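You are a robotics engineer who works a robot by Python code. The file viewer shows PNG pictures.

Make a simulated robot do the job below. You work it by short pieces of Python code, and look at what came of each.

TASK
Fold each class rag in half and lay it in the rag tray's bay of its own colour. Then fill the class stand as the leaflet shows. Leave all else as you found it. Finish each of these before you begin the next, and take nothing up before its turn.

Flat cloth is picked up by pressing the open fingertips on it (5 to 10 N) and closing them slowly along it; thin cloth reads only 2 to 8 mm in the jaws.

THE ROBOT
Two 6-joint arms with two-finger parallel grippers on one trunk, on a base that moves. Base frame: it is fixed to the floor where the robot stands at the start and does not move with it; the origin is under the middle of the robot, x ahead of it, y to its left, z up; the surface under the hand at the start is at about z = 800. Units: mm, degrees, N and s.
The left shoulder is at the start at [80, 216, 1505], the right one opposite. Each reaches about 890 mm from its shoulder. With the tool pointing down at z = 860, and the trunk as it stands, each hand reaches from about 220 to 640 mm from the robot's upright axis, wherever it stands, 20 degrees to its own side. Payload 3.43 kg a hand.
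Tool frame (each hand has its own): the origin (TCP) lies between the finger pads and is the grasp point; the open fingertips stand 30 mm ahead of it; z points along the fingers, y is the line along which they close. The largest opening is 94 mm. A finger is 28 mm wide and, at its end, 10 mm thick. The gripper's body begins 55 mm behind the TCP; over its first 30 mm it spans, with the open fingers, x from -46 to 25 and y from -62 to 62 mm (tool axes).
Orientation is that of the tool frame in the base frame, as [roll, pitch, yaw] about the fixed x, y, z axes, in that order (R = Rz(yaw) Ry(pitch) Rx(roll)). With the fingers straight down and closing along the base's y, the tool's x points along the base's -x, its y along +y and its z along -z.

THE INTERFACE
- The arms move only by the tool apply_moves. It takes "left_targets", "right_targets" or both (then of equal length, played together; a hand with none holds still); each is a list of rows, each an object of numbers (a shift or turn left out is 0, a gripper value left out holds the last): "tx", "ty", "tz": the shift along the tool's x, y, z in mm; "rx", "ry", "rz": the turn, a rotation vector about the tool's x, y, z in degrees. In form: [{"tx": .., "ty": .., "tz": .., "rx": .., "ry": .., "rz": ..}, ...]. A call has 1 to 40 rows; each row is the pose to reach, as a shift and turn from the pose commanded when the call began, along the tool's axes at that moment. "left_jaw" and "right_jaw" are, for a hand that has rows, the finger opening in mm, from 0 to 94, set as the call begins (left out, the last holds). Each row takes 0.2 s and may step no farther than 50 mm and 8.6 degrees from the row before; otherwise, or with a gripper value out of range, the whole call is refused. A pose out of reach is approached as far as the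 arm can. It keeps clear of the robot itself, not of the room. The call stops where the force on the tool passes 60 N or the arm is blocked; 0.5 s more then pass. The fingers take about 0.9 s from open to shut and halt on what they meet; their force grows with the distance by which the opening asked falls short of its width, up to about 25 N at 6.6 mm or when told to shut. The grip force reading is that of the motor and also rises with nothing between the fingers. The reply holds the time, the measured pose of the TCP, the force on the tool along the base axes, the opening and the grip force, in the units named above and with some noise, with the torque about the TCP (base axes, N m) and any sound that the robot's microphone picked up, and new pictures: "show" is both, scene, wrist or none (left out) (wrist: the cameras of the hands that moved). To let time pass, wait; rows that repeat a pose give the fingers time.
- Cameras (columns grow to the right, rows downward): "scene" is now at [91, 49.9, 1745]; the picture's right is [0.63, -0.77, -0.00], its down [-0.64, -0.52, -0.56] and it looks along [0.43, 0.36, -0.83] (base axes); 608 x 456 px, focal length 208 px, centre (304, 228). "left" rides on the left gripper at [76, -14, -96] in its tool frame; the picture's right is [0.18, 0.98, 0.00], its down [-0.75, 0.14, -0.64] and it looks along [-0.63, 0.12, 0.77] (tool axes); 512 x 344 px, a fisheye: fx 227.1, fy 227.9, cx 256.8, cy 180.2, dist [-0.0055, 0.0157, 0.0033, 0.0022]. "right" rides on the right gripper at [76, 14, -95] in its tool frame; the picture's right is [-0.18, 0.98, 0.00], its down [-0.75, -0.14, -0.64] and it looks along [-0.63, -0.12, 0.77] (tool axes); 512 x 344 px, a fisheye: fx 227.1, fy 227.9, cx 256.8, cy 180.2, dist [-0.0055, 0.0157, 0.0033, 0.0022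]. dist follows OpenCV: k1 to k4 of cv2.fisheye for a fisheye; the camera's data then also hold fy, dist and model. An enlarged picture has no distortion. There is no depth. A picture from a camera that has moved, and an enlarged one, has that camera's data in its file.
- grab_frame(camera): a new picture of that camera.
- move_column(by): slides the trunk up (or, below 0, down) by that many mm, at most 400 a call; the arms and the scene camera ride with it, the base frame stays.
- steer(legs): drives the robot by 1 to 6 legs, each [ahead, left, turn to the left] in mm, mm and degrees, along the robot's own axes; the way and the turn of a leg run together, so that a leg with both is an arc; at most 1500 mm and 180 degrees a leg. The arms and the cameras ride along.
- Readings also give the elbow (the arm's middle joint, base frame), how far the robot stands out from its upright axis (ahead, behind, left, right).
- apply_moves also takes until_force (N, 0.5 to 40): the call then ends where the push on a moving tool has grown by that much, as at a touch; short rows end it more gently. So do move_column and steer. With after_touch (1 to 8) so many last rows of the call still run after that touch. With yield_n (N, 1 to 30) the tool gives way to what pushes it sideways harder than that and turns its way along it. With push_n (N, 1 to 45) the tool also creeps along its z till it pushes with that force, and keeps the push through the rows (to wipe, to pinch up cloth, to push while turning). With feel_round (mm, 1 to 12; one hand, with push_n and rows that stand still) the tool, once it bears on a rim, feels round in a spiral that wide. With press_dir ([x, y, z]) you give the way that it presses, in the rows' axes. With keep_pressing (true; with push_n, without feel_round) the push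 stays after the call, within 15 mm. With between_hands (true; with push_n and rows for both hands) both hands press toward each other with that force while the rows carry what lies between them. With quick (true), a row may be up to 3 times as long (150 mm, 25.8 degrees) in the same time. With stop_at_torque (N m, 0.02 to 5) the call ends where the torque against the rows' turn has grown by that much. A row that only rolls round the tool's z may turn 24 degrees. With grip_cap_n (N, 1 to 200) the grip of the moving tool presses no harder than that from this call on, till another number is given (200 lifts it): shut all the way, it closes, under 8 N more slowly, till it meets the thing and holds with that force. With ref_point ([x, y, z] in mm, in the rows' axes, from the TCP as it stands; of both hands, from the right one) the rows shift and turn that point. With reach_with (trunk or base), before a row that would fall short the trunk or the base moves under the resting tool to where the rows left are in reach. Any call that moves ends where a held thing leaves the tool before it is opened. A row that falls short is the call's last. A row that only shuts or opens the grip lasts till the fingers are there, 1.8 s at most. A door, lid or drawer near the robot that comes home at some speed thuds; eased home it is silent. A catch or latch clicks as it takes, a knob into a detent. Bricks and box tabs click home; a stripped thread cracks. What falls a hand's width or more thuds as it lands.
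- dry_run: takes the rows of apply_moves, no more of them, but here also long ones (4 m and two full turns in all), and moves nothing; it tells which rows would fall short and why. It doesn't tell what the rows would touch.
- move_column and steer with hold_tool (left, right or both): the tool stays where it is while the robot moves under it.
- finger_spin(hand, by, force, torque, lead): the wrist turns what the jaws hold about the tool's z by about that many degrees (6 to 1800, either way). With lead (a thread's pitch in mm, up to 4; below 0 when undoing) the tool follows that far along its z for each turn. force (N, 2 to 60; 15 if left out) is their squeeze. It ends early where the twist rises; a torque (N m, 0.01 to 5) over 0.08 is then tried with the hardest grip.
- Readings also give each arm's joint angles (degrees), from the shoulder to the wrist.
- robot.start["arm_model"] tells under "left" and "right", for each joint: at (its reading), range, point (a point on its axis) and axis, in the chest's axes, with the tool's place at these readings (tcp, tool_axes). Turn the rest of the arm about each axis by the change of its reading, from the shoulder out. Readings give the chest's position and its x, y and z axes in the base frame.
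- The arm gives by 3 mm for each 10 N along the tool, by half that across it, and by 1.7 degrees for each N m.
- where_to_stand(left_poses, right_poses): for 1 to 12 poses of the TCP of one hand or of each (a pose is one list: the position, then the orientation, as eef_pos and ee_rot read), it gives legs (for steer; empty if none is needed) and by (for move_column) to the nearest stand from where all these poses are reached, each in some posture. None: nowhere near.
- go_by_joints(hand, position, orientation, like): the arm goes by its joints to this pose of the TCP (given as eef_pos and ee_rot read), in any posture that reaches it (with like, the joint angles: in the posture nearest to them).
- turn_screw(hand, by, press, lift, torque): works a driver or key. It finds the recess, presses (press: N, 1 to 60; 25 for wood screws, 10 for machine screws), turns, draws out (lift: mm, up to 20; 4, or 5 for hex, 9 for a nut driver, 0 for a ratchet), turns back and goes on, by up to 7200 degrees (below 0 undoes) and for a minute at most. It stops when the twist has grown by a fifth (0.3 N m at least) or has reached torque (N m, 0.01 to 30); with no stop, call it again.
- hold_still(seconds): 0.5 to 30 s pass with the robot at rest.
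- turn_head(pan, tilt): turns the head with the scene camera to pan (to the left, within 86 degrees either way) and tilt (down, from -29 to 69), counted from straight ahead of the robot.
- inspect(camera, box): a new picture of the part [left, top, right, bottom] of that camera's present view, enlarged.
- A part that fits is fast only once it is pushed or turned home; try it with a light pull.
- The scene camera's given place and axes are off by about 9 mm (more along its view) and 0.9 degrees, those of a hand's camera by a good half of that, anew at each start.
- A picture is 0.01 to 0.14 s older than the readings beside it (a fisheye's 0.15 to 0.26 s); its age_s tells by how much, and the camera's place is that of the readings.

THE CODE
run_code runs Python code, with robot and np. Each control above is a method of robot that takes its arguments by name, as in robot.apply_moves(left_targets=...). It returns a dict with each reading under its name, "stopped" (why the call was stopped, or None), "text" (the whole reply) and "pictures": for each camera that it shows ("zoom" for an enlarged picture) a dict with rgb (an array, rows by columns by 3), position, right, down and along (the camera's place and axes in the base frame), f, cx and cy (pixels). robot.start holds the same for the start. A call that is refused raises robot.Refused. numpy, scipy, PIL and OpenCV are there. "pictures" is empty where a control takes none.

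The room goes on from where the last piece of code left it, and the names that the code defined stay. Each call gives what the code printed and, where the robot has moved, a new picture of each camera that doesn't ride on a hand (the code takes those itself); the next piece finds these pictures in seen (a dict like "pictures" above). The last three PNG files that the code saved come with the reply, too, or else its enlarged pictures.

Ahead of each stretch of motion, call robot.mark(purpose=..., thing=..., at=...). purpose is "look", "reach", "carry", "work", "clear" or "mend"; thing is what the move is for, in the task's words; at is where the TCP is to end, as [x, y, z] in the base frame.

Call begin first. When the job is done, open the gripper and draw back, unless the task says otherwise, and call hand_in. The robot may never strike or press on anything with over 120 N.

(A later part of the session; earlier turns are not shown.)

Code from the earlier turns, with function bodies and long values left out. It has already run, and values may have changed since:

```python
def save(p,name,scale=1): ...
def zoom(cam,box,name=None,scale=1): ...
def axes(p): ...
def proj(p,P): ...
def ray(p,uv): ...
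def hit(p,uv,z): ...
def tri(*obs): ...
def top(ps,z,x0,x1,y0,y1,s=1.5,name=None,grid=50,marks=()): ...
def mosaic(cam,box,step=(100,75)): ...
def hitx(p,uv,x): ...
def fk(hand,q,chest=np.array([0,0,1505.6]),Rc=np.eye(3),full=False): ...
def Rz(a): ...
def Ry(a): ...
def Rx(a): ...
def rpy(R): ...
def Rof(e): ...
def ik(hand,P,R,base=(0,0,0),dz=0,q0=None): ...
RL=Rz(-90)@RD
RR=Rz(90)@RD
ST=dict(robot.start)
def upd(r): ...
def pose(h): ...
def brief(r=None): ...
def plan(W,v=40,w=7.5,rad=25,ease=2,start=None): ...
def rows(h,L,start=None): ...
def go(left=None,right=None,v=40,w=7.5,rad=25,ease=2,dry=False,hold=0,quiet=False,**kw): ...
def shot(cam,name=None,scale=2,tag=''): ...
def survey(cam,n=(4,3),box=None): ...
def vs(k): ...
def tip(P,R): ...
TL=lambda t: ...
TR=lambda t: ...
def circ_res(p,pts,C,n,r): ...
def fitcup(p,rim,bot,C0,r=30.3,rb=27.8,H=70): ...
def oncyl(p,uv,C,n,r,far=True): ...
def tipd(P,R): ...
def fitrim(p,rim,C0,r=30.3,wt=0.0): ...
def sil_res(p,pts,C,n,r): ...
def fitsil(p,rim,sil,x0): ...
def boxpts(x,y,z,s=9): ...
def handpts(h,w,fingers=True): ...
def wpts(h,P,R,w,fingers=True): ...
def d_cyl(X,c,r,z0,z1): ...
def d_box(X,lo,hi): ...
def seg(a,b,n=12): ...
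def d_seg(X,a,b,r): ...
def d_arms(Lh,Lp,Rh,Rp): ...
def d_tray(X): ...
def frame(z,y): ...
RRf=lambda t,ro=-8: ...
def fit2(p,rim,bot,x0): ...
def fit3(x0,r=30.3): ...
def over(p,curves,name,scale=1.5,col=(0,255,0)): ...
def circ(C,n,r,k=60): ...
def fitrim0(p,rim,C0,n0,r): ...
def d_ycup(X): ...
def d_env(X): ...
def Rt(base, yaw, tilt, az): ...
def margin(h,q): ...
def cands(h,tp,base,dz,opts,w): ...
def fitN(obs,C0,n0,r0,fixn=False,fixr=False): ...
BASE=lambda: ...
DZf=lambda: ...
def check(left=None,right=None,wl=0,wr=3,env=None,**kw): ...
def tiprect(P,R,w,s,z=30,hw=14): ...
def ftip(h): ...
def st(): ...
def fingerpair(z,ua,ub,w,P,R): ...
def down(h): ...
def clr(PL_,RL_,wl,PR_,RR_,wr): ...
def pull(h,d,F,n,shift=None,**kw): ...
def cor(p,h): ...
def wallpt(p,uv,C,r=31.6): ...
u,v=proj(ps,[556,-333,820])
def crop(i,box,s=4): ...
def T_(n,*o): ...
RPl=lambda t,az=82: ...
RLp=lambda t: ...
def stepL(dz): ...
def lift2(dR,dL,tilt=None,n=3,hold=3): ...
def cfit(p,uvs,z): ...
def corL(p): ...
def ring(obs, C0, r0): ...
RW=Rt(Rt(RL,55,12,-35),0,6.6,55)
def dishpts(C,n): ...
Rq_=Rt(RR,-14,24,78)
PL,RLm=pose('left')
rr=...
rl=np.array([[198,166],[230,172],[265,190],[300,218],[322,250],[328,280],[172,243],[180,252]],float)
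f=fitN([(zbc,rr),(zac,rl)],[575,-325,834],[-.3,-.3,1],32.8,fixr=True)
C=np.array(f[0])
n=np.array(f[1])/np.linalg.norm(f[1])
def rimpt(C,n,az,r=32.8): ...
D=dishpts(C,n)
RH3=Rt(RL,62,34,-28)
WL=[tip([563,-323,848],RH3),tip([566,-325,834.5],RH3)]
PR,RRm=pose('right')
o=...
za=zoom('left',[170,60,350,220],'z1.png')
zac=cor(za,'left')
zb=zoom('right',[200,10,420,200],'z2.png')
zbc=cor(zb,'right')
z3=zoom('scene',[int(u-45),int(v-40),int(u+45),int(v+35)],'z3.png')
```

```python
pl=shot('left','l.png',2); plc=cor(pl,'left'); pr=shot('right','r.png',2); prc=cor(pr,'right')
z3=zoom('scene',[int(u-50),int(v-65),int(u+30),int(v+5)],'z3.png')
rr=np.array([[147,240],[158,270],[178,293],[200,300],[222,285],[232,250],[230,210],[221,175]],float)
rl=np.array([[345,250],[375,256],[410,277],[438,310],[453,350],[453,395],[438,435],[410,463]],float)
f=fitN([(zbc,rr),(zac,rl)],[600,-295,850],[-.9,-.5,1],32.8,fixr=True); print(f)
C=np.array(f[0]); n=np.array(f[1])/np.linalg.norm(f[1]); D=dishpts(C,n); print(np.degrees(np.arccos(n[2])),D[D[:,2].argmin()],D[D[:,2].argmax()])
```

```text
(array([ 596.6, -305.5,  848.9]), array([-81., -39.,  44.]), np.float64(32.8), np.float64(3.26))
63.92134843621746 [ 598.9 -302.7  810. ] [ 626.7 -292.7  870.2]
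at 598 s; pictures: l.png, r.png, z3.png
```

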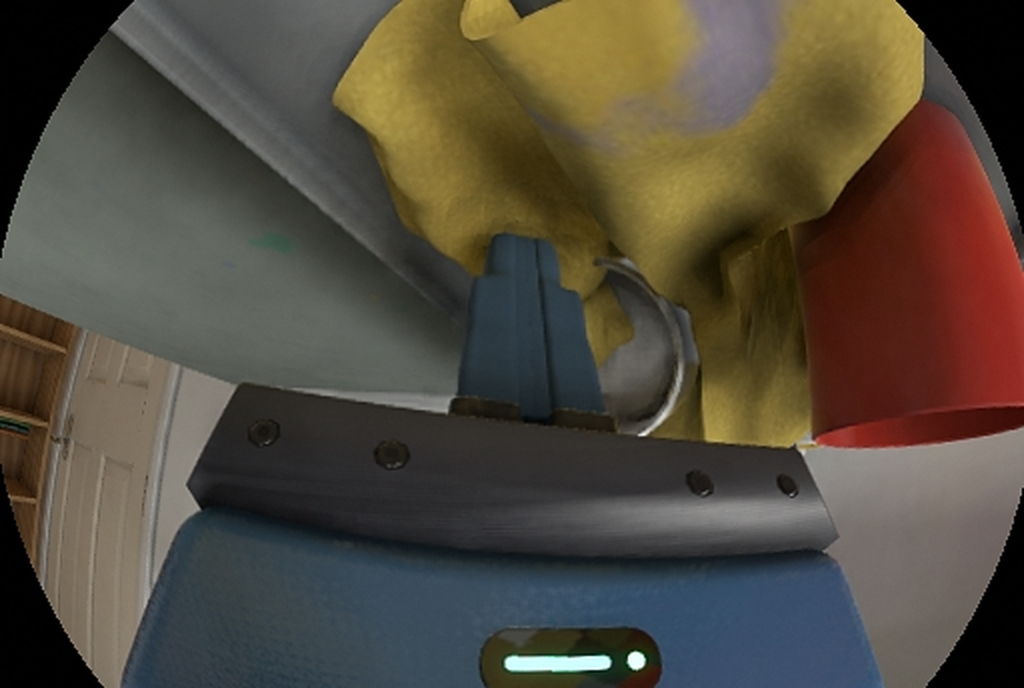

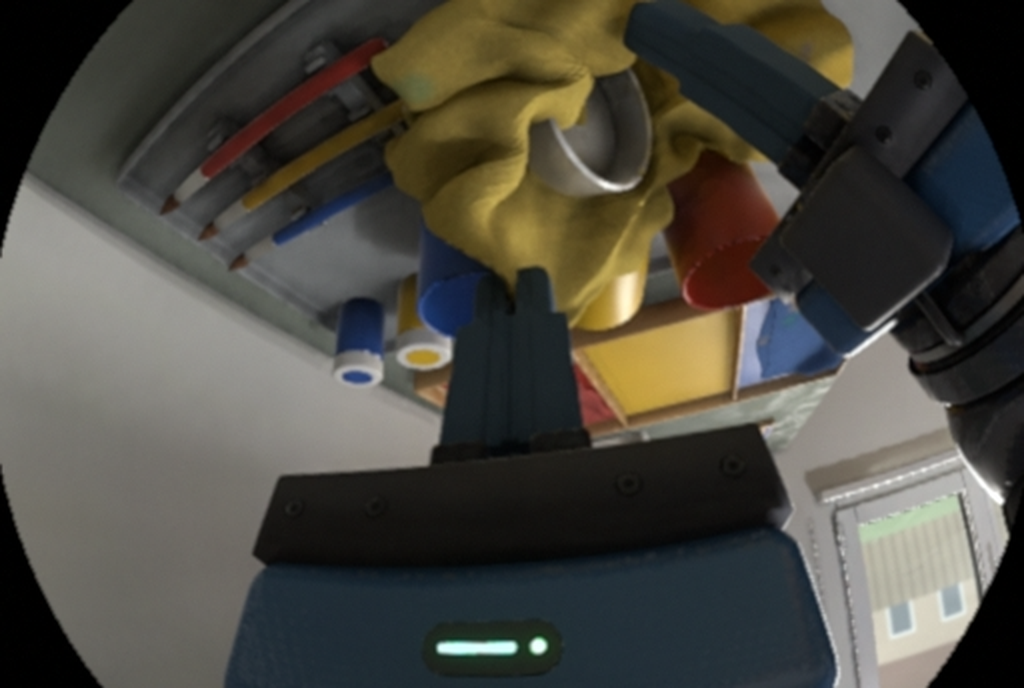

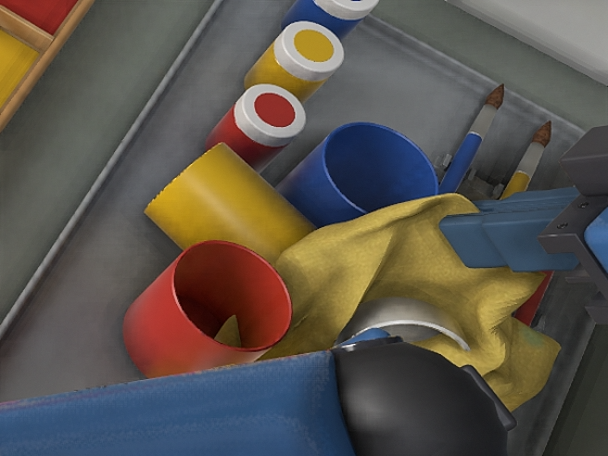

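```python
PR,RRm=pose('right')
WR=[tip([648,-296,895],RRm),tip([648,-306,876],RRm)]
o=check(None,WR,0,3,v=6,rad=8)
robot.mark(purpose='mend',thing='yellow rag',at=[float(x) for x in WR[-1][0]])
r=go(right=WR,v=6,rad=8,quiet=True,hold=1); st()
za=zoom('left',[190,70,390,230],'z1.png'); zac=cor(za,'left')
zb=zoom('right',[200,10,420,200],'z2.png'); zbc=cor(zb,'right')
z3=zoom('scene',[int(u-50),int(v-60),int(u+40),int(v+20)],'z3.png')
```

```text
rows 10 min envL,envR,arms,-ikL,-ikR [13. 18. 28. -0. -0.] at [0 5 9 0 1]
t 600.0 None | L tip [ 565.1 -325.7  833.7] F [-0.4, -0.2, 0.5] w 0.2 | R tip [ 648.1 -304.5  875.4] F [-0.1, -0.8, -0.1] w 1.8
at 600 s; pictures: scene, z1.png, z2.png, z3.png
```

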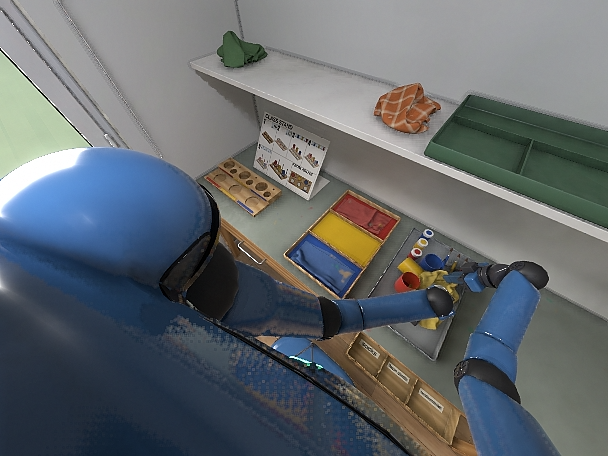

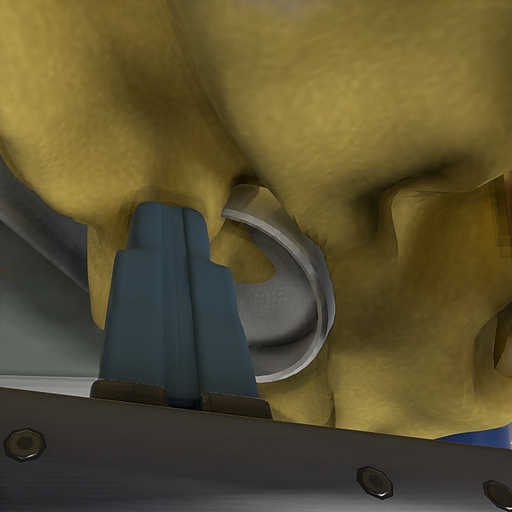

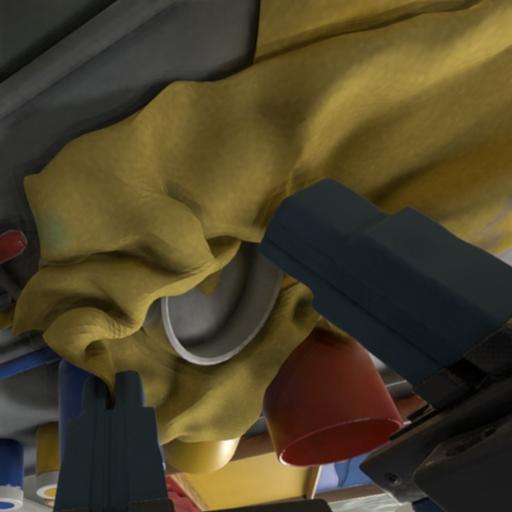

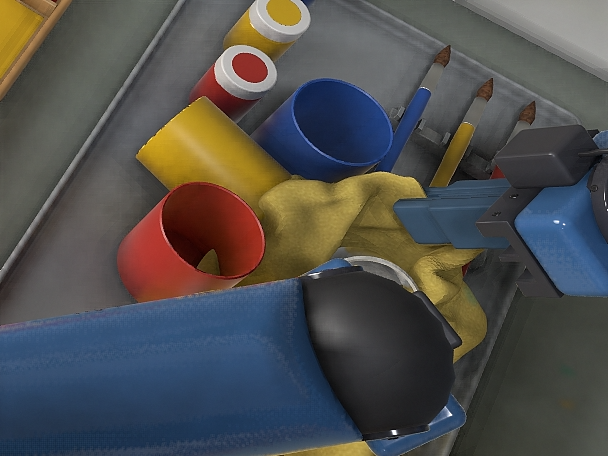

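```python
st()
import inspect as _i
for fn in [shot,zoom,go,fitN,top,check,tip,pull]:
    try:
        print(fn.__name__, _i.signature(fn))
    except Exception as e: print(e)
pl=shot('left','a_l',2); pr=shot('right','a_r',2)
zs=zoom('scene',[392,271,472,331],'a_s',1.5)
```

```text
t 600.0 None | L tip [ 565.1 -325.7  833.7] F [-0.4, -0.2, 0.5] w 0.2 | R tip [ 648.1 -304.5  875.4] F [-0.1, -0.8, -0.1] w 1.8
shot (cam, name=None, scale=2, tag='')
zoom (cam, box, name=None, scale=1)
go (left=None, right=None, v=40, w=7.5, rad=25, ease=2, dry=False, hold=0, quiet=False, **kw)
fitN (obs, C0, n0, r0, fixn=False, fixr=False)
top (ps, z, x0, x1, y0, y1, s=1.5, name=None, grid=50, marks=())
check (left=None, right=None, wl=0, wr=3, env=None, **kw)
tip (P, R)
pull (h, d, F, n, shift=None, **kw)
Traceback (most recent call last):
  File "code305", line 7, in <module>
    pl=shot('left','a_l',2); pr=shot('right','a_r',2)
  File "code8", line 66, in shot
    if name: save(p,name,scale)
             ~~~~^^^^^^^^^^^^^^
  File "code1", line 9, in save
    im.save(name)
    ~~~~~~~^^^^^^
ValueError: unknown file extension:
at 600 s; pictures: none, as the robot has not moved
```

```python
pl=shot('left','a_l.png',2); pr=shot('right','a_r.png',2)
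zs=zoom('scene',[382,261,482,341],'a_s.png',1.5)
```

```text
at 600 s; pictures: a_l.png, a_r.png, a_s.png
```

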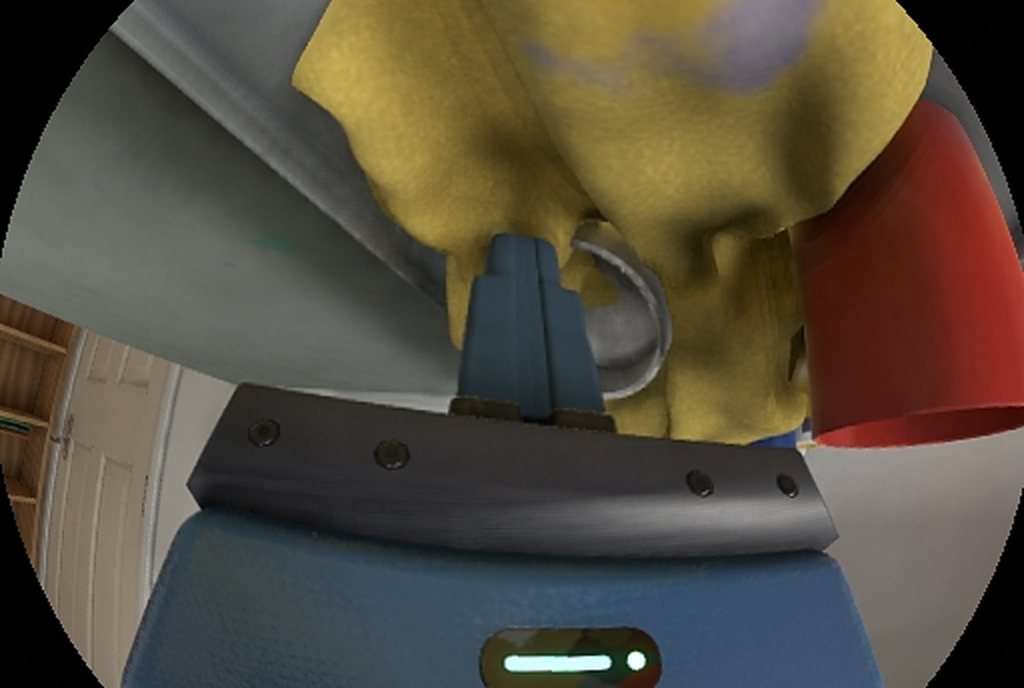

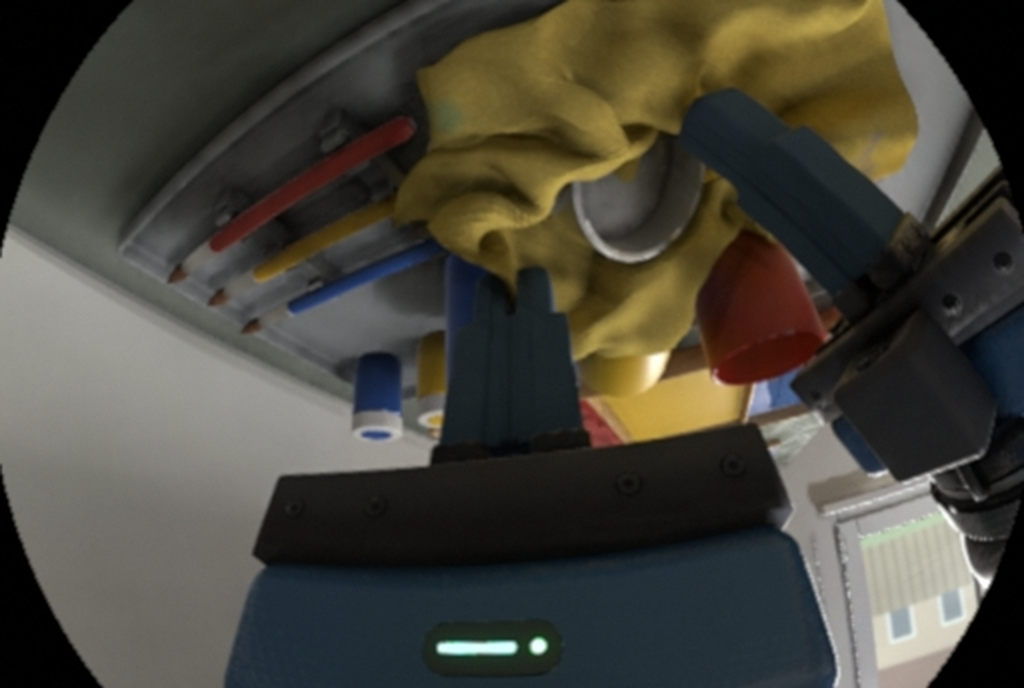

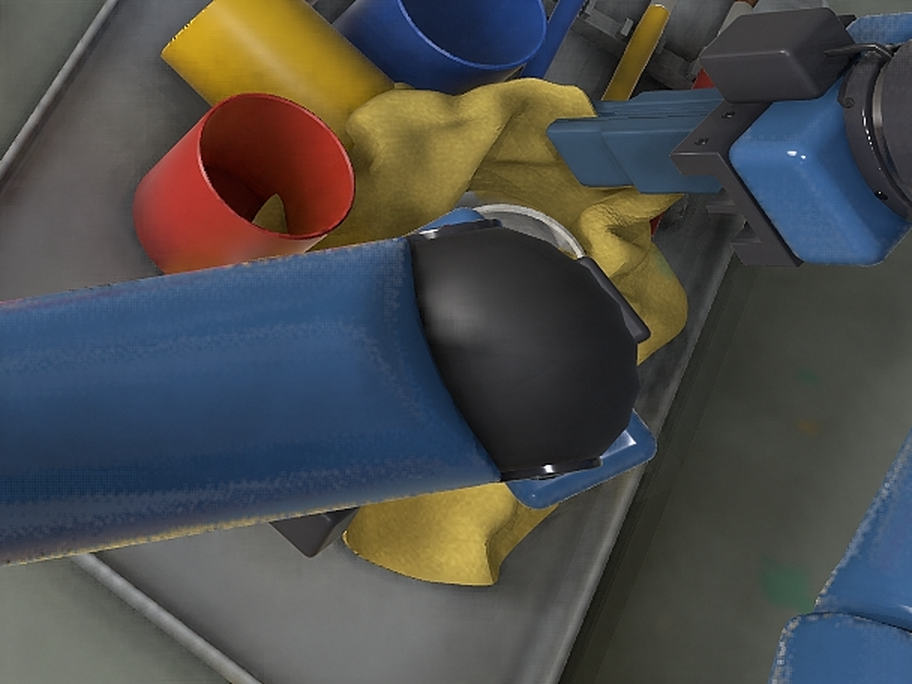

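```python
za=zoom('left',[240,80,370,210],'za.png',2)
zb=zoom('right',[260,35,380,150],'zb.png',2)
print(za['rgb'].shape, zb['rgb'].shape)
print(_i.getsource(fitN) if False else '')
```

```text
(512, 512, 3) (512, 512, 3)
at 600 s; pictures: za.png, zb.png
```

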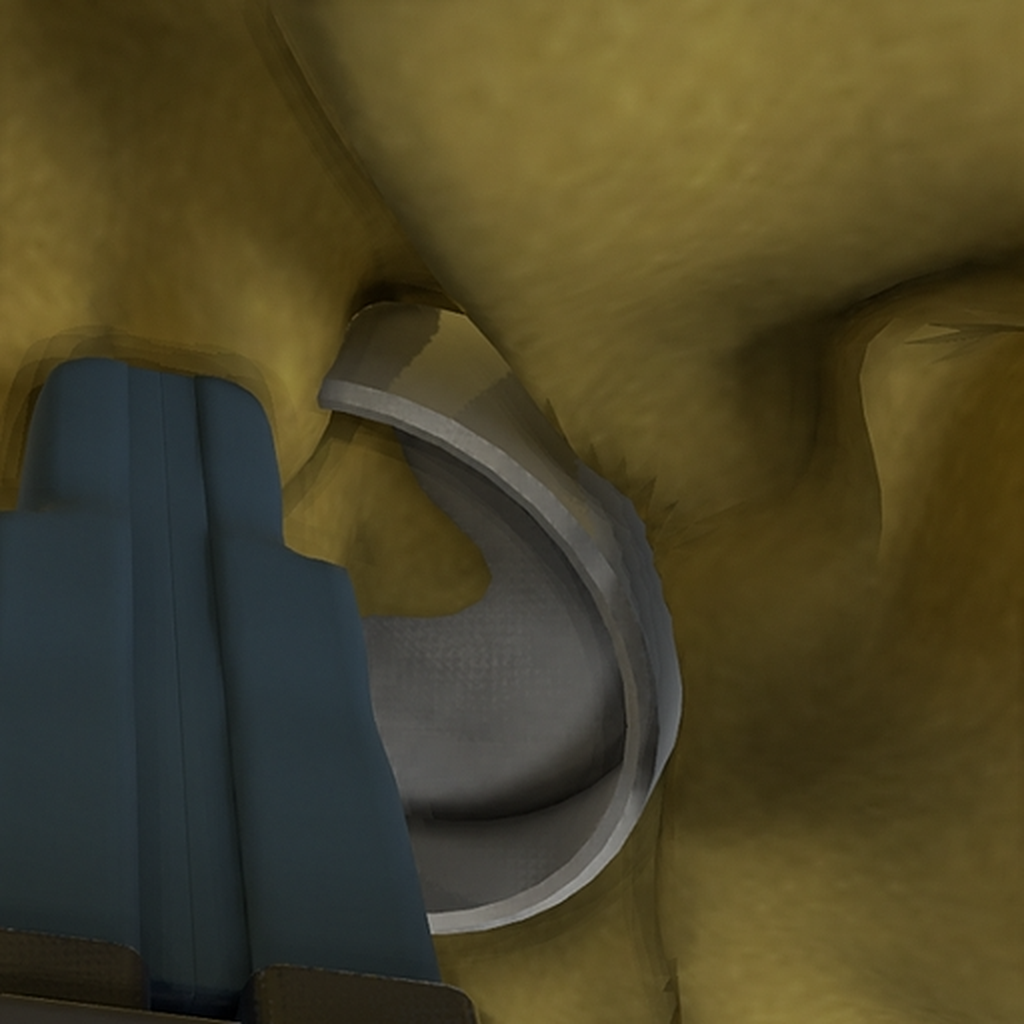

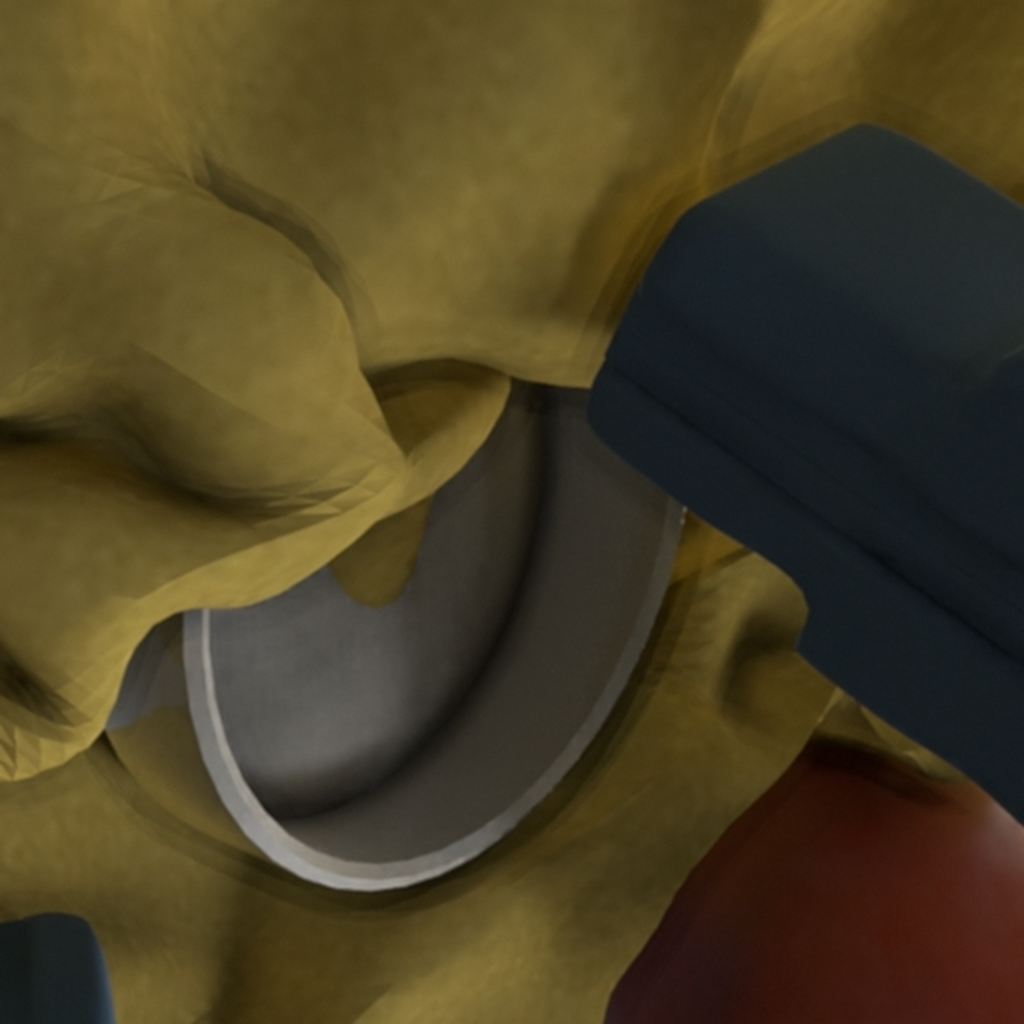

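```python
pa=np.array([(335,394),(400,411),(470,447),(540,502),(600,582),(632,670),(640,760),(620,832),(560,890),(480,918),(435,921)])/2
pb=np.array([(195,615),(203,720),(240,812),(300,862),(370,876),(450,860),(540,785),(620,675),(672,540)])/2
for hh in [True,False]:
    A=cor(za,'left') if hh else za
    B=cor(zb,'right') if hh else zb
    res=fitN([(A,pa),(B,pb)],np.array([595,-305,835.]),np.array([-.5,-.25,.8]),32.8,fixr=True)
    print(res)
C3,n3=res[0],np.array(res[1])/100
res=fitN([(cor(za,'left'),pa),(cor(zb,'right'),pb)],np.array([595,-305,835.]),np.array([-.5,-.25,.8]),32.8,fixr=True)
C3,n3=np.array(res[0],float),np.array(res[1],float)/100
print(np.degrees(np.arccos(n3[2]/np.linalg.norm(n3))), np.degrees(np.arctan2(n3[1],n3[0])))
print(dishpts(C3,n3))
```

```text
(array([ 592.8, -312.1,  838.4]), array([-55., -32.,  77.]), np.float64(32.8), np.float64(2.59))
(array([ 595.3, -306.1,  834.2]), array([-52., -50.,  69.]), np.float64(32.8), np.float64(5.06))
39.569864315139235 -149.8083770390424
[[ 603.8 -274.8  835.9]
 [ 596.6 -274.   831. ]
 [ 589.8 -275.4  825.6]
 [ 584.  -278.8  820.1]
 [ 579.6 -284.1  814.7]
 [ 576.8 -290.9  809.9]
 [ 575.9 -298.6  806. ]
 [ 576.8 -306.9  803.2]
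 [ 579.6 -315.   801.8]
 [ 584.  -322.6  801.9]
 [ 589.8 -329.   803.4]
 [ 596.6 -333.8  806.2]
 [ 603.8 -336.6  810.1]
 [ 611.  -337.4  815. ]
 [ 617.8 -336.   820.4]
 [ 623.6 -332.6  825.9]
 [ 628.  -327.3  831.3]
 [ 630.8 -320.5  836.1]
 [ 631.7 -312.8  840. ]
 [ 630.8 -304.5  842.8]
 [ 628.  -296.4  844.2]
 [ 623.6 -288.8  844.1]
 [ 617.8 -282.4  842.6]
 [ 611.  -277.6  839.8]]
at 600 s; pictures: none, as the robot has not moved
```

```python
n3=n3/np.linalg.norm(n3)
A=cor(za,'left');B=cor(zb,'right')
def onplane(p,uv,C,n):
    o=np.array(p['position'],float); d=ray(p,uv)
    if isinstance(d,tuple): o,d=d
    t=((C-o)@n)/(d@n); return o+t*d
for nm,p,pts in [('L',A,pa),('R',B,pb)]:
    for q in pts:
        X=onplane(p,q,C3,n3); v=X-C3
        print(nm,X.round(1),round(np.degrees(np.arctan2(v[1],v[0]))%360),round(np.linalg.norm(v),1))
Fc=C3-17.5*n3
print('floor centre',Fc.round(1))
for q in [(490,580),(450,615),(370,617),(440,490)]:
    print('Lblob',onplane(A,np.array(q)/2,Fc,n3).round(1))
for q in [(375,605),(335,570),(420,550),(430,500)]:
    print('Rblob',onplane(B,np.array(q)/2,Fc,n3).round(1))
print(A['position'],B['position'])
print(ST['left'] if 'left' in ST else ST.keys())
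```

```text
L [ 565.7 -307.7  820.9] 171 32.5
L [ 565.6 -301.7  823.3] 159 32.8
L [ 566.9 -295.7  826.7] 148 32.9
L [ 569.6 -289.9  831. ] 136 33.0
L [ 574.5 -285.1  836.6] 124 32.7
L [ 581.  -282.6  842.3] 112 32.0
L [ 588.9 -282.1  848.1] 97 31.8
L [ 596.6 -284.1  852.8] 82 31.7
L [ 605.4 -290.3  856.5] 60 31.0
L [ 612.6 -299.2  857.9] 33 30.7
L [ 615.5 -304.5  857.8] 19 30.8
R [ 617.4 -324.4  850.9] 333 30.1
R [ 619.7 -316.3  855.8] 351 32.3
R [ 619.2 -306.3  859.7] 12 34.5
R [ 615.4 -296.9  860.9] 34 35.3
R [ 609.1 -289.   859.6] 55 35.4
R [ 600.6 -282.6  856.2] 75 35.4
R [ 589.3 -280.8  848.9] 96 33.2
R [ 578.3 -283.4  840. ] 117 32.2
R [ 570.4 -291.1  831.1] 137 31.6
floor centre [ 602.4 -306.5  824.9]
Lblob [ 597.3 -297.5  825. ]
Lblob [ 602.3 -302.3  826.6]
Lblob [ 605.6 -311.8  824.9]
Lblob [ 590.1 -302.   817.9]
Rblob [ 601.2 -295.3  828.7]
Rblob [ 604.3 -301.9  828.2]
Rblob [ 595. -296.  824.]
Rblob [ 592.8 -299.4  821. ]
[ 446.5 -277.4  896.8] [ 604.7 -425.1  959.4]
dict_keys(['stopped', 'text', 'time_s', 'left_eef_pos', 'left_ee_rot', 'left_wrist_force', 'left_ft_torque', 'left_gripper_width', 'left_grip_force', 'left_joint angles', 'left_elbow', 'right_eef_pos', 'right_ee_rot', 'right_wrist_force', 'right_ft_torque', 'right_gripper_width', 'right_grip_force', 'right_joint angles', 'right_elbow', 'trunk travel left (down, up)', 'robot x, y, heading', 'stands out', 'chest position', 'chest axes', 'head pan, tilt', 'pictures', 'arm_model', "left joints allow a turn about the tool's z of", "right joints allow a turn about the tool's z of", 'left_mean force', 'right_mean force', 'stopped in row 4 (left hand)', 'stopped in row 6 (left hand)', 'stopped in row 7 (left hand)', 'left_still pressing with', 'stopped in row 10 (right hand)', 'stopped in row 9 (left hand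)', 'stopped in row 6 (right hand)', 'stopped in row 5 (left hand)', 'left hand out of reach, approached as far as the arm can', 'stopped in row 18 (right hand)', 'stopped in row 9 (right hand)', 'right hand out of reach, approached as far as the arm can', 'stopped in row 8 (right hand)', 'stopped in row 17 (right hand)', 'stopped in row 10 (left hand)', 'stopped in row 15 (right hand)', 'stopped in row 12 (right hand)', 'stopped in row 11 (right hand)', 'stopped in row 13 (left hand)', 'stopped in row 4 (right hand)', 'stopped in row 8 (left hand)'])
at 600 s; pictures: none, as the robot has not moved
```

```python
import dis
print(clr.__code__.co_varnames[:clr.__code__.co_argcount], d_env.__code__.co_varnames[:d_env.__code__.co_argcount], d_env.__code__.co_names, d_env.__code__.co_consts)
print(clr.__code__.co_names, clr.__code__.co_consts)
PL,RLn=pose('left');PR,RRn=pose('right')
print(clr(PL,RLn,0,PR,RRn,2))
print(ST['left_joint angles'],ST['right_joint angles'],ST['left_elbow'],ST['right_elbow'])
```

```text
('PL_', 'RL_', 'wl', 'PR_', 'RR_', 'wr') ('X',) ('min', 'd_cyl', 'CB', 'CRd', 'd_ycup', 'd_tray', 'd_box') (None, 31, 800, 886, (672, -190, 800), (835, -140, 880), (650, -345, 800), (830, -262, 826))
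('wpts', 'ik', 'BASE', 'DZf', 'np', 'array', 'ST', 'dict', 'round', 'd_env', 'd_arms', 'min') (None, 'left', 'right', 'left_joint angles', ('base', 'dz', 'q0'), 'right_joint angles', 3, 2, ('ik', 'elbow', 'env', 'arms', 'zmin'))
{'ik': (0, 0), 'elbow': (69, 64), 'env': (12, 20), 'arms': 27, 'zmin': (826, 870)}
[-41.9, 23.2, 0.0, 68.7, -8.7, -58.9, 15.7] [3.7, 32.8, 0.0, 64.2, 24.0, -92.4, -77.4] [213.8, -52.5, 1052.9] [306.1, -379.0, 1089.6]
at 600 s; pictures: none, as the robot has not moved
```

```python
zs2=zoom('scene',[382,246,482,326],'a_s2.png',1.5)
top([zs2],830,460,720,-400,-120,s=3,name='t1.png',grid=20)
```

```text
at 600 s; pictures: a_s2.png, t1.png
```

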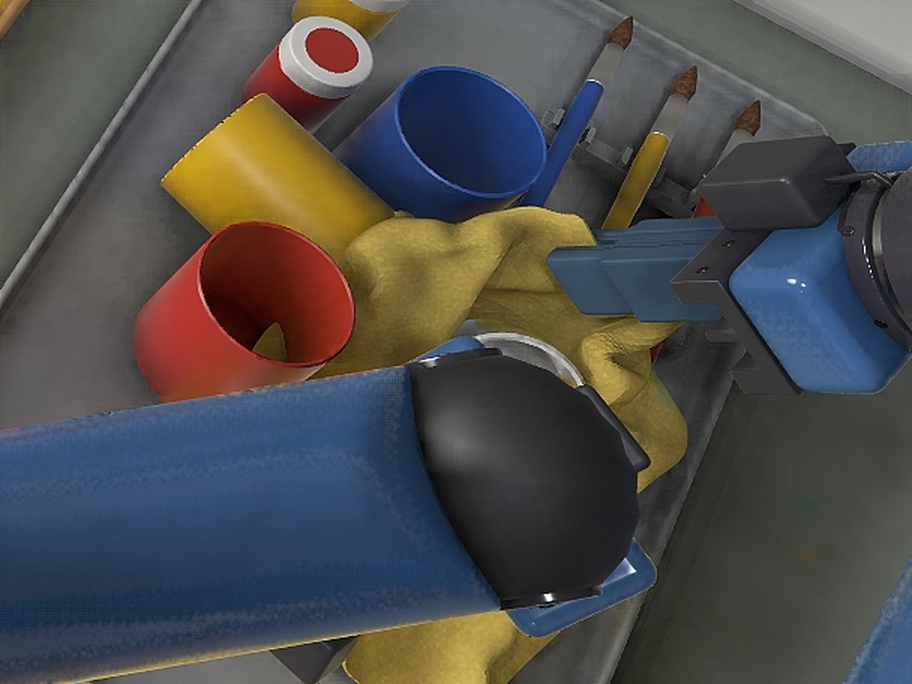

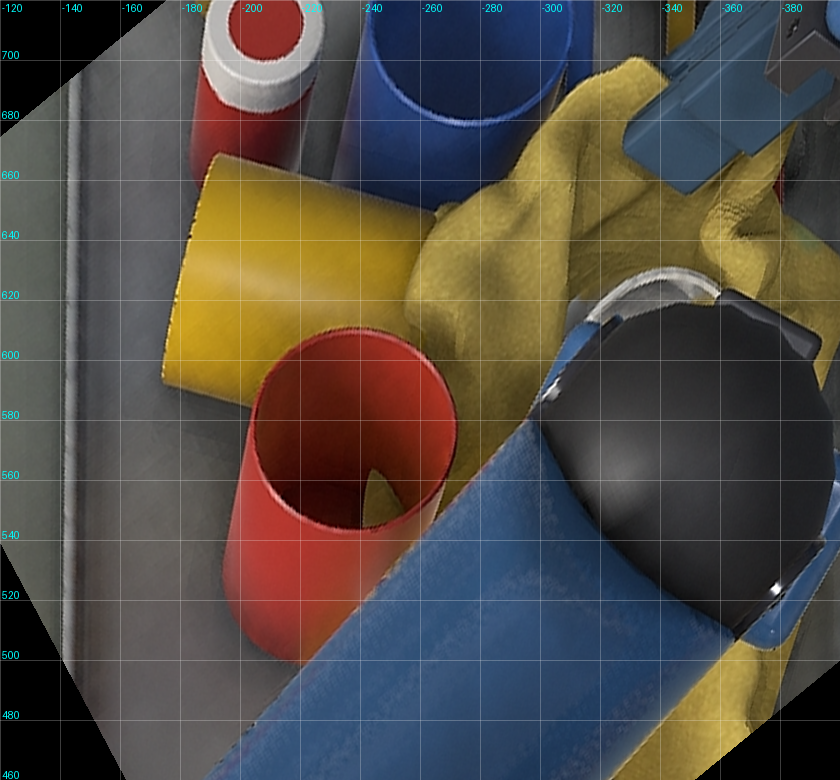

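```python
YA=np.array([617,-234,829.]);YB=np.array([635,-155,834.])
def d_ycup(X):
    X=np.atleast_2d(X); a=YB-YA; L=np.linalg.norm(a); a=a/L
    t=(X-YA)@a; rad=np.linalg.norm(X-YA-np.outer(t,a),axis=1)
    dr=rad-30; dt=np.maximum(-t,t-L)
    return np.where((dr>0)&(dt>0),np.hypot(dr,dt),np.maximum(dr,dt)).min()
try:
    print(clr(PL,RLn,0,PR,RRn,2))
except Exception as e: print('err',e)
CRd=np.array([543,-199.])
for yaw in [-10,0,10]:
  for t in [0,10,20]:
    Rl=Rt(RL,yaw,t,yaw-90)
    for (ty,tt,ta) in [(-14,24,78),(-14,35,100),(20,35,110),(40,35,130),(0,40,90)]:
        Rr=Rt(RR,ty,tt,ta)
        o=[]
        for Lt,Rt_ in [((568,-307,817),(648,-304,872)),((525,-328,816),(625,-312,860))]:
            c=clr(tip(np.array(Lt,float),Rl)[0],Rl,20,tip(np.array(Rt_,float),Rr)[0],Rr,2)
            o.append((c['ik'],c['elbow'],c['env'],c['arms']))
        print(yaw,t,(ty,tt,ta),o)
```

```text
{'ik': (0, 0), 'elbow': (69, 64), 'env': (12, 20), 'arms': 27, 'zmin': (826, 870)}
-10 0 (-14, 24, 78) [((9, 0), (12, 63), (35, 20), -1), ((0, 0), (29, 68), (40, 33), -21)]
-10 0 (-14, 35, 100) [((9, 0), (12, 35), (35, 20), 3), ((0, 0), (29, 44), (40, 30), 2)]
-10 0 (20, 35, 110) [((9, 6), (12, 12), (35, 17), 3), ((0, 0), (29, 29), (40, 28), 6)]
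-10 0 (40, 35, 130) [((9, 34), (12, 12), (35, 17), 6), ((0, 22), (29, 12), (40, 28), 17)]
-10 0 (0, 40, 90) [((9, 0), (12, 44), (35, 19), 2), ((0, 0), (29, 51), (40, 29), 2)]
-10 10 (-14, 24, 78) [((0, 0), (25, 63), (21, 20), 2), ((0, 0), (42, 68), (22, 33), 1)]
-10 10 (-14, 35, 100) [((0, 0), (25, 35), (21, 20), 5), ((0, 0), (42, 44), (22, 30), 3)]
-10 10 (20, 35, 110) [((0, 6), (25, 12), (21, 17), 4), ((0, 0), (42, 29), (22, 28), 18)]
-10 10 (40, 35, 130) [((0, 34), (25, 12), (21, 17), 6), ((0, 22), (42, 12), (22, 28), 25)]
-10 10 (0, 40, 90) [((0, 0), (25, 44), (21, 19), 4), ((0, 0), (42, 51), (22, 29), 8)]
-10 20 (-14, 24, 78) [((0, 0), (34, 63), (2, 20), 3), ((0, 0), (48, 68), (1, 33), 3)]
-10 20 (-14, 35, 100) [((0, 0), (34, 35), (2, 20), 5), ((0, 0), (48, 44), (1, 30), 15)]
-10 20 (20, 35, 110) [((0, 6), (34, 12), (2, 17), 4), ((0, 0), (48, 29), (1, 28), 21)]
-10 20 (40, 35, 130) [((0, 34), (34, 12), (2, 17), 9), ((0, 22), (48, 12), (1, 28), 25)]
-10 20 (0, 40, 90) [((0, 0), (34, 44), (2, 19), 2), ((0, 0), (48, 51), (1, 29), 17)]
0 0 (-14, 24, 78) [((9, 0), (12, 63), (29, 20), -1), ((0, 0), (29, 68), (41, 33), -21)]
0 0 (-14, 35, 100) [((9, 0), (12, 35), (29, 20), 1), ((0, 0), (29, 44), (41, 30), 2)]
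0 0 (20, 35, 110) [((9, 6), (12, 12), (29, 17), 4), ((0, 0), (29, 29), (41, 28), 7)]
0 0 (40, 35, 130) [((9, 34), (12, 12), (29, 17), 7), ((0, 22), (29, 12), (41, 28), 16)]
0 0 (0, 40, 90) [((9, 0), (12, 44), (29, 19), 2), ((0, 0), (29, 51), (41, 29), 5)]
0 10 (-14, 24, 78) [((0, 0), (32, 63), (18, 20), 1), ((0, 0), (46, 68), (22, 33), 2)]
0 10 (-14, 35, 100) [((0, 0), (32, 35), (18, 20), 6), ((0, 0), (46, 44), (22, 30), 6)]
0 10 (20, 35, 110) [((0, 6), (32, 12), (18, 17), 2), ((0, 0), (46, 29), (22, 28), 23)]
0 10 (40, 35, 130) [((0, 34), (32, 12), (18, 17), 7), ((0, 22), (46, 12), (22, 28), 28)]
0 10 (0, 40, 90) [((0, 0), (32, 44), (18, 19), 4), ((0, 0), (46, 51), (22, 29), 17)]
0 20 (-14, 24, 78) [((0, 0), (42, 63), (2, 20), 3), ((0, 0), (54, 68), (1, 33), 6)]
0 20 (-14, 35, 100) [((0, 0), (42, 35), (2, 20), 7), ((0, 0), (54, 44), (1, 30), 24)]
0 20 (20, 35, 110) [((0, 6), (42, 12), (2, 17), 12), ((0, 0), (54, 29), (1, 28), 24)]
0 20 (40, 35, 130) [((0, 34), (42, 12), (2, 17), 16), ((0, 22), (54, 12), (1, 28), 29)]
0 20 (0, 40, 90) [((0, 0), (42, 44), (2, 19), 9), ((0, 0), (54, 51), (1, 29), 20)]
10 0 (-14, 24, 78) [((9, 0), (12, 63), (27, 20), 0), ((0, 0), (29, 68), (43, 33), -21)]
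10 0 (-14, 35, 100) [((9, 0), (12, 35), (27, 20), 3), ((0, 0), (29, 44), (43, 30), 2)]
10 0 (20, 35, 110) [((9, 6), (12, 12), (27, 17), 2), ((0, 0), (29, 29), (43, 28), 10)]
10 0 (40, 35, 130) [((9, 34), (12, 12), (27, 17), 4), ((0, 22), (29, 12), (43, 28), 17)]
10 0 (0, 40, 90) [((9, 0), (12, 44), (27, 19), 1), ((0, 0), (29, 51), (43, 29), 1)]
10 10 (-14, 24, 78) [((0, 0), (36, 63), (21, 20), 2), ((0, 0), (48, 68), (23, 33), 2)]
10 10 (-14, 35, 100) [((0, 0), (36, 35), (21, 20), 7), ((0, 0), (48, 44), (23, 30), 11)]
10 10 (20, 35, 110) [((0, 6), (36, 12), (21, 17), 9), ((0, 0), (48, 29), (23, 28), 23)]
10 10 (40, 35, 130) [((0, 34), (36, 12), (21, 17), 13), ((0, 22), (48, 12), (23, 28), 28)]
10 10 (0, 40, 90) [((0, 0), (36, 44), (21, 19), 6), ((0, 0), (48, 51), (23, 29), 13)]
10 20 (-14, 24, 78) [((0, 0), (48, 63), (2, 20), 5), ((0, 0), (58, 68), (6, 33), 10)]
10 20 (-14, 35, 100) [((0, 0), (48, 35), (2, 20), 14), ((0, 0), (58, 44), (6, 30), 30)]
10 20 (20, 35, 110) [((0, 6), (48, 12), (2, 17), 22), ((0, 0), (58, 29), (6, 28), 29)]
10 20 (40, 35, 130) [((0, 34), (48, 12), (2, 17), 25), ((0, 22), (58, 12), (6, 28), 34)]
10 20 (0, 40, 90) [((0, 0), (48, 44), (2, 19), 18), ((0, 0), (58, 51), (6, 29), 23)]
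at 600 s; pictures: none, as the robot has not moved
```

```python
def T(p,R): return tip(np.array(p,float),R)
for Lt,Rt_ in [((583,-314,836),(648,-304,875)),((583,-314,822),(648,-304,875)),((560,-327,821),(636,-310,866)),((538,-340,820),(622,-316,858))]:
    print(clr(T(Lt,RH3)[0],RH3,0,T(Rt_,Rq_)[0],Rq_,2))
print('side pinch options')
for yaw in [60,75,90,105]:
  for t in [15,25,35]:
    Rl=Rt(RL,yaw,t,yaw-90)
    Lt=(558+33*np.cos(np.radians(yaw)),-332+33*np.sin(np.radians(yaw)),816+14*np.sin(np.radians(t))*0.5)
    o=[]
    for (ty,tt,ta) in [(-14,24,78),(0,35,100),(20,35,110)]:
        Rr=Rt(RR,ty,tt,ta)
        oo=[]
        for Rt_ in [(622,-316,858),(650,-325,855),(625,-325,900)]:
            c=clr(T(Lt,Rl)[0],Rl,20,T(Rt_,Rr)[0],Rr,2); oo.append(c['arms'])
        o.append(oo)
    print(yaw,t,c['ik'],c['elbow'],c['env'],o)
```

```text
{'ik': (0, 0), 'elbow': (67, 63), 'env': (7, 20), 'arms': 17, 'zmin': (828, 869)}
{'ik': (0, 0), 'elbow': (64, 63), 'env': (-1, 20), 'arms': 25, 'zmin': (814, 869)}
{'ik': (0, 0), 'elbow': (67, 66), 'env': (12, 28), 'arms': 26, 'zmin': (813, 860)}
{'ik': (0, 0), 'elbow': (69, 68), 'env': (34, 33), 'arms': 26, 'zmin': (812, 852)}
side pinch options
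60 15 (0, 0) (50, 43) (10, 50) [[2, 5, 12], [17, 30, 19], [26, 47, 18]]
60 25 (0, 0) (62, 43) (0, 50) [[5, 22, 24], [28, 47, 35], [34, 59, 36]]
60 35 (0, 0) (69, 43) (-10, 50) [[17, 38, 47], [39, 62, 53], [37, 60, 53]]
75 15 (0, 0) (52, 43) (8, 50) [[2, 9, 14], [22, 36, 25], [30, 53, 24]]
75 25 (0, 0) (62, 43) (0, 50) [[4, 26, 26], [30, 50, 41], [44, 64, 41]]
75 35 (0, 0) (68, 43) (1, 50) [[18, 42, 48], [43, 65, 59], [47, 70, 59]]
90 15 (0, 0) (51, 43) (15, 50) [[3, 12, 12], [17, 42, 28], [23, 51, 29]]
90 25 (0, 0) (59, 43) (16, 50) [[4, 18, 24], [31, 53, 45], [42, 67, 45]]
90 35 (0, 0) (63, 43) (18, 50) [[15, 26, 29], [43, 66, 57], [52, 75, 62]]
105 15 (0, 0) (48, 43) (23, 50) [[-8, 0, 6], [10, 38, 28], [16, 44, 35]]
105 25 (0, 0) (54, 43) (28, 50) [[-16, -7, 2], [14, 52, 27], [29, 59, 37]]
105 35 (0, 0) (55, 43) (35, 50) [[-14, 0, 5], [20, 65, 32], [43, 73, 47]]
at 600 s; pictures: none, as the robot has not moved
```

```python
RH4=Rt(RL,78,26,-12); Rq2=Rt(RR,0,35,100)
print(np.round(RW,2), np.degrees(np.arccos(-RW[2,2])))
_=check(left=[T((572,-320,840),RH4),T((583,-314,836),RH4),T((583,-314,821),RH4)],right=[T((648,-304,875),Rq2)]*3,wl=0,wr=2,v=15,rad=5)
for Lt,Rt_ in [((560,-327,820),(636,-310,866)),((538,-340,819),(622,-316,858))]:
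    print(clr(T(Lt,RH4)[0],RH4,0,T(Rt_,Rq2)[0],Rq2,2))
```

```text
[[-0.8  0.6  0.2]
 [ 0.6  0.8 -0. ]
 [-0.2  0.1 -1. ]] 13.671892765780173
rows 7 min envL,envR,arms,-ikL,-ikR [11. 18. 22. -0. -0.] at [6 4 4 2 4]
{'ik': (0, 0), 'elbow': (57, 40), 'env': (29, 27), 'arms': 30, 'zmin': (814, 857)}
{'ik': (0, 0), 'elbow': (59, 45), 'env': (48, 29), 'arms': 22, 'zmin': (813, 849)}
at 600 s; pictures: none, as the robot has not moved
```

```python
robot.mark(purpose='mend',thing='dish caught in the yellow rag',at=[float(x) for x in T((583,-314,834),RH4)[0]])
r=go(left=[T((572,-320,840),RH4),T((583,-314,835),RH4)],right=[T((648,-304,875),Rq2)]*2,v=15,rad=5,w=5)
st()
pl=shot('left','a_l.png',2); pr=shot('right','a_r.png',2)
```

```text
t 601.9 stopped: None chest [  -0.8 -149.2 1372.5]
  left [ 568.9 -310.8  863.6] [180.   25.8 168.4] F [0.2 0.1 0.1] w 0.2 g 4.8 q [-42.  31.  59. -14. -68.  33.]
  right [ 651.9 -321.3  899. ] [173.1  34.2 -92. ] F [ 0.5  0.7 -0.2] w 1.8 g 24.7 q [  7.  46.  37.  33. -93. -98.]
  > left joints allow a turn about the tool's z of: [200.0, -140.0]
  > right joints allow a turn about the tool's z of: [270.0, -70.0]
t 601.9 None | L tip [ 581.7 -313.4  836.6] F [0.2, 0.1, 0.1] w 0.2 | R tip [ 648.9 -304.4  874.4] F [0.5, 0.7, -0.2] w 1.8
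at 602 s; pictures: scene, a_l.png, a_r.png
```

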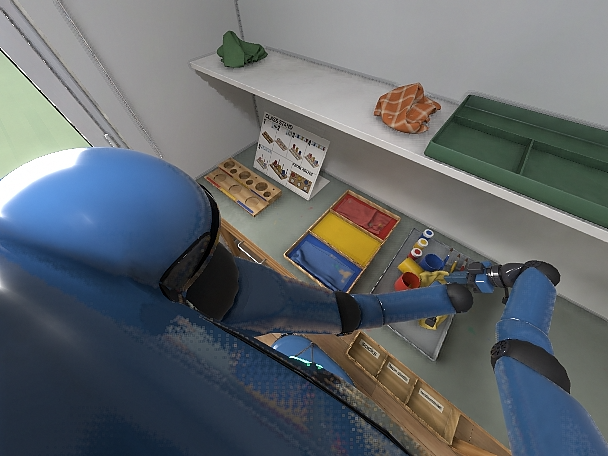

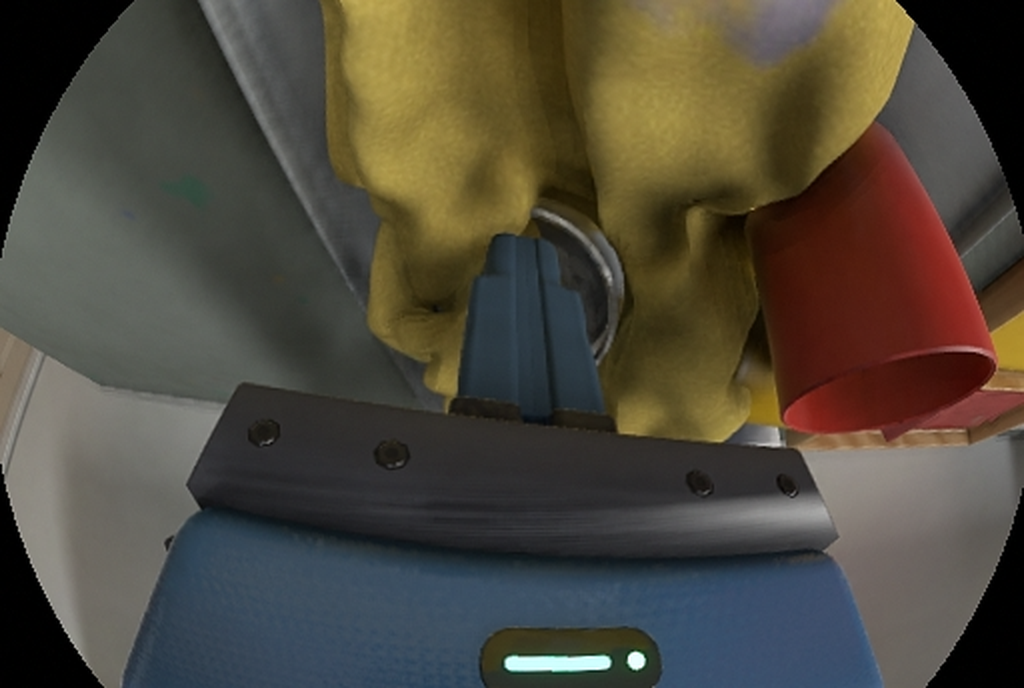

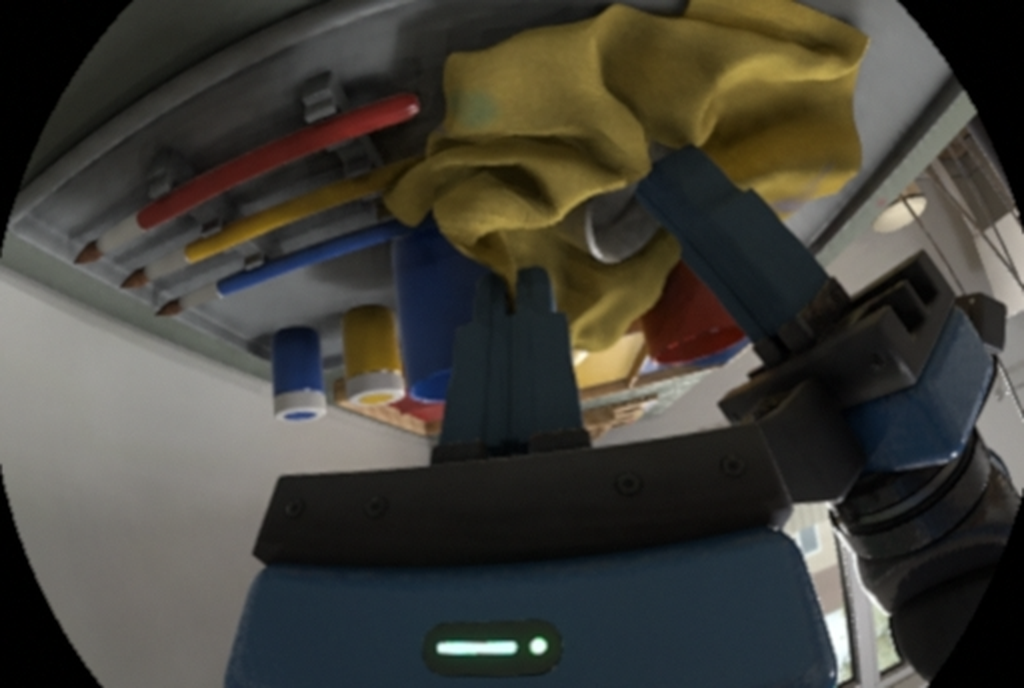

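```python
za=zoom('left',[215,70,345,200],'za.png',2)
zb=zoom('right',[255,45,365,155],'zb.png',2)
```

```text
at 602 s; pictures: za.png, zb.png
```

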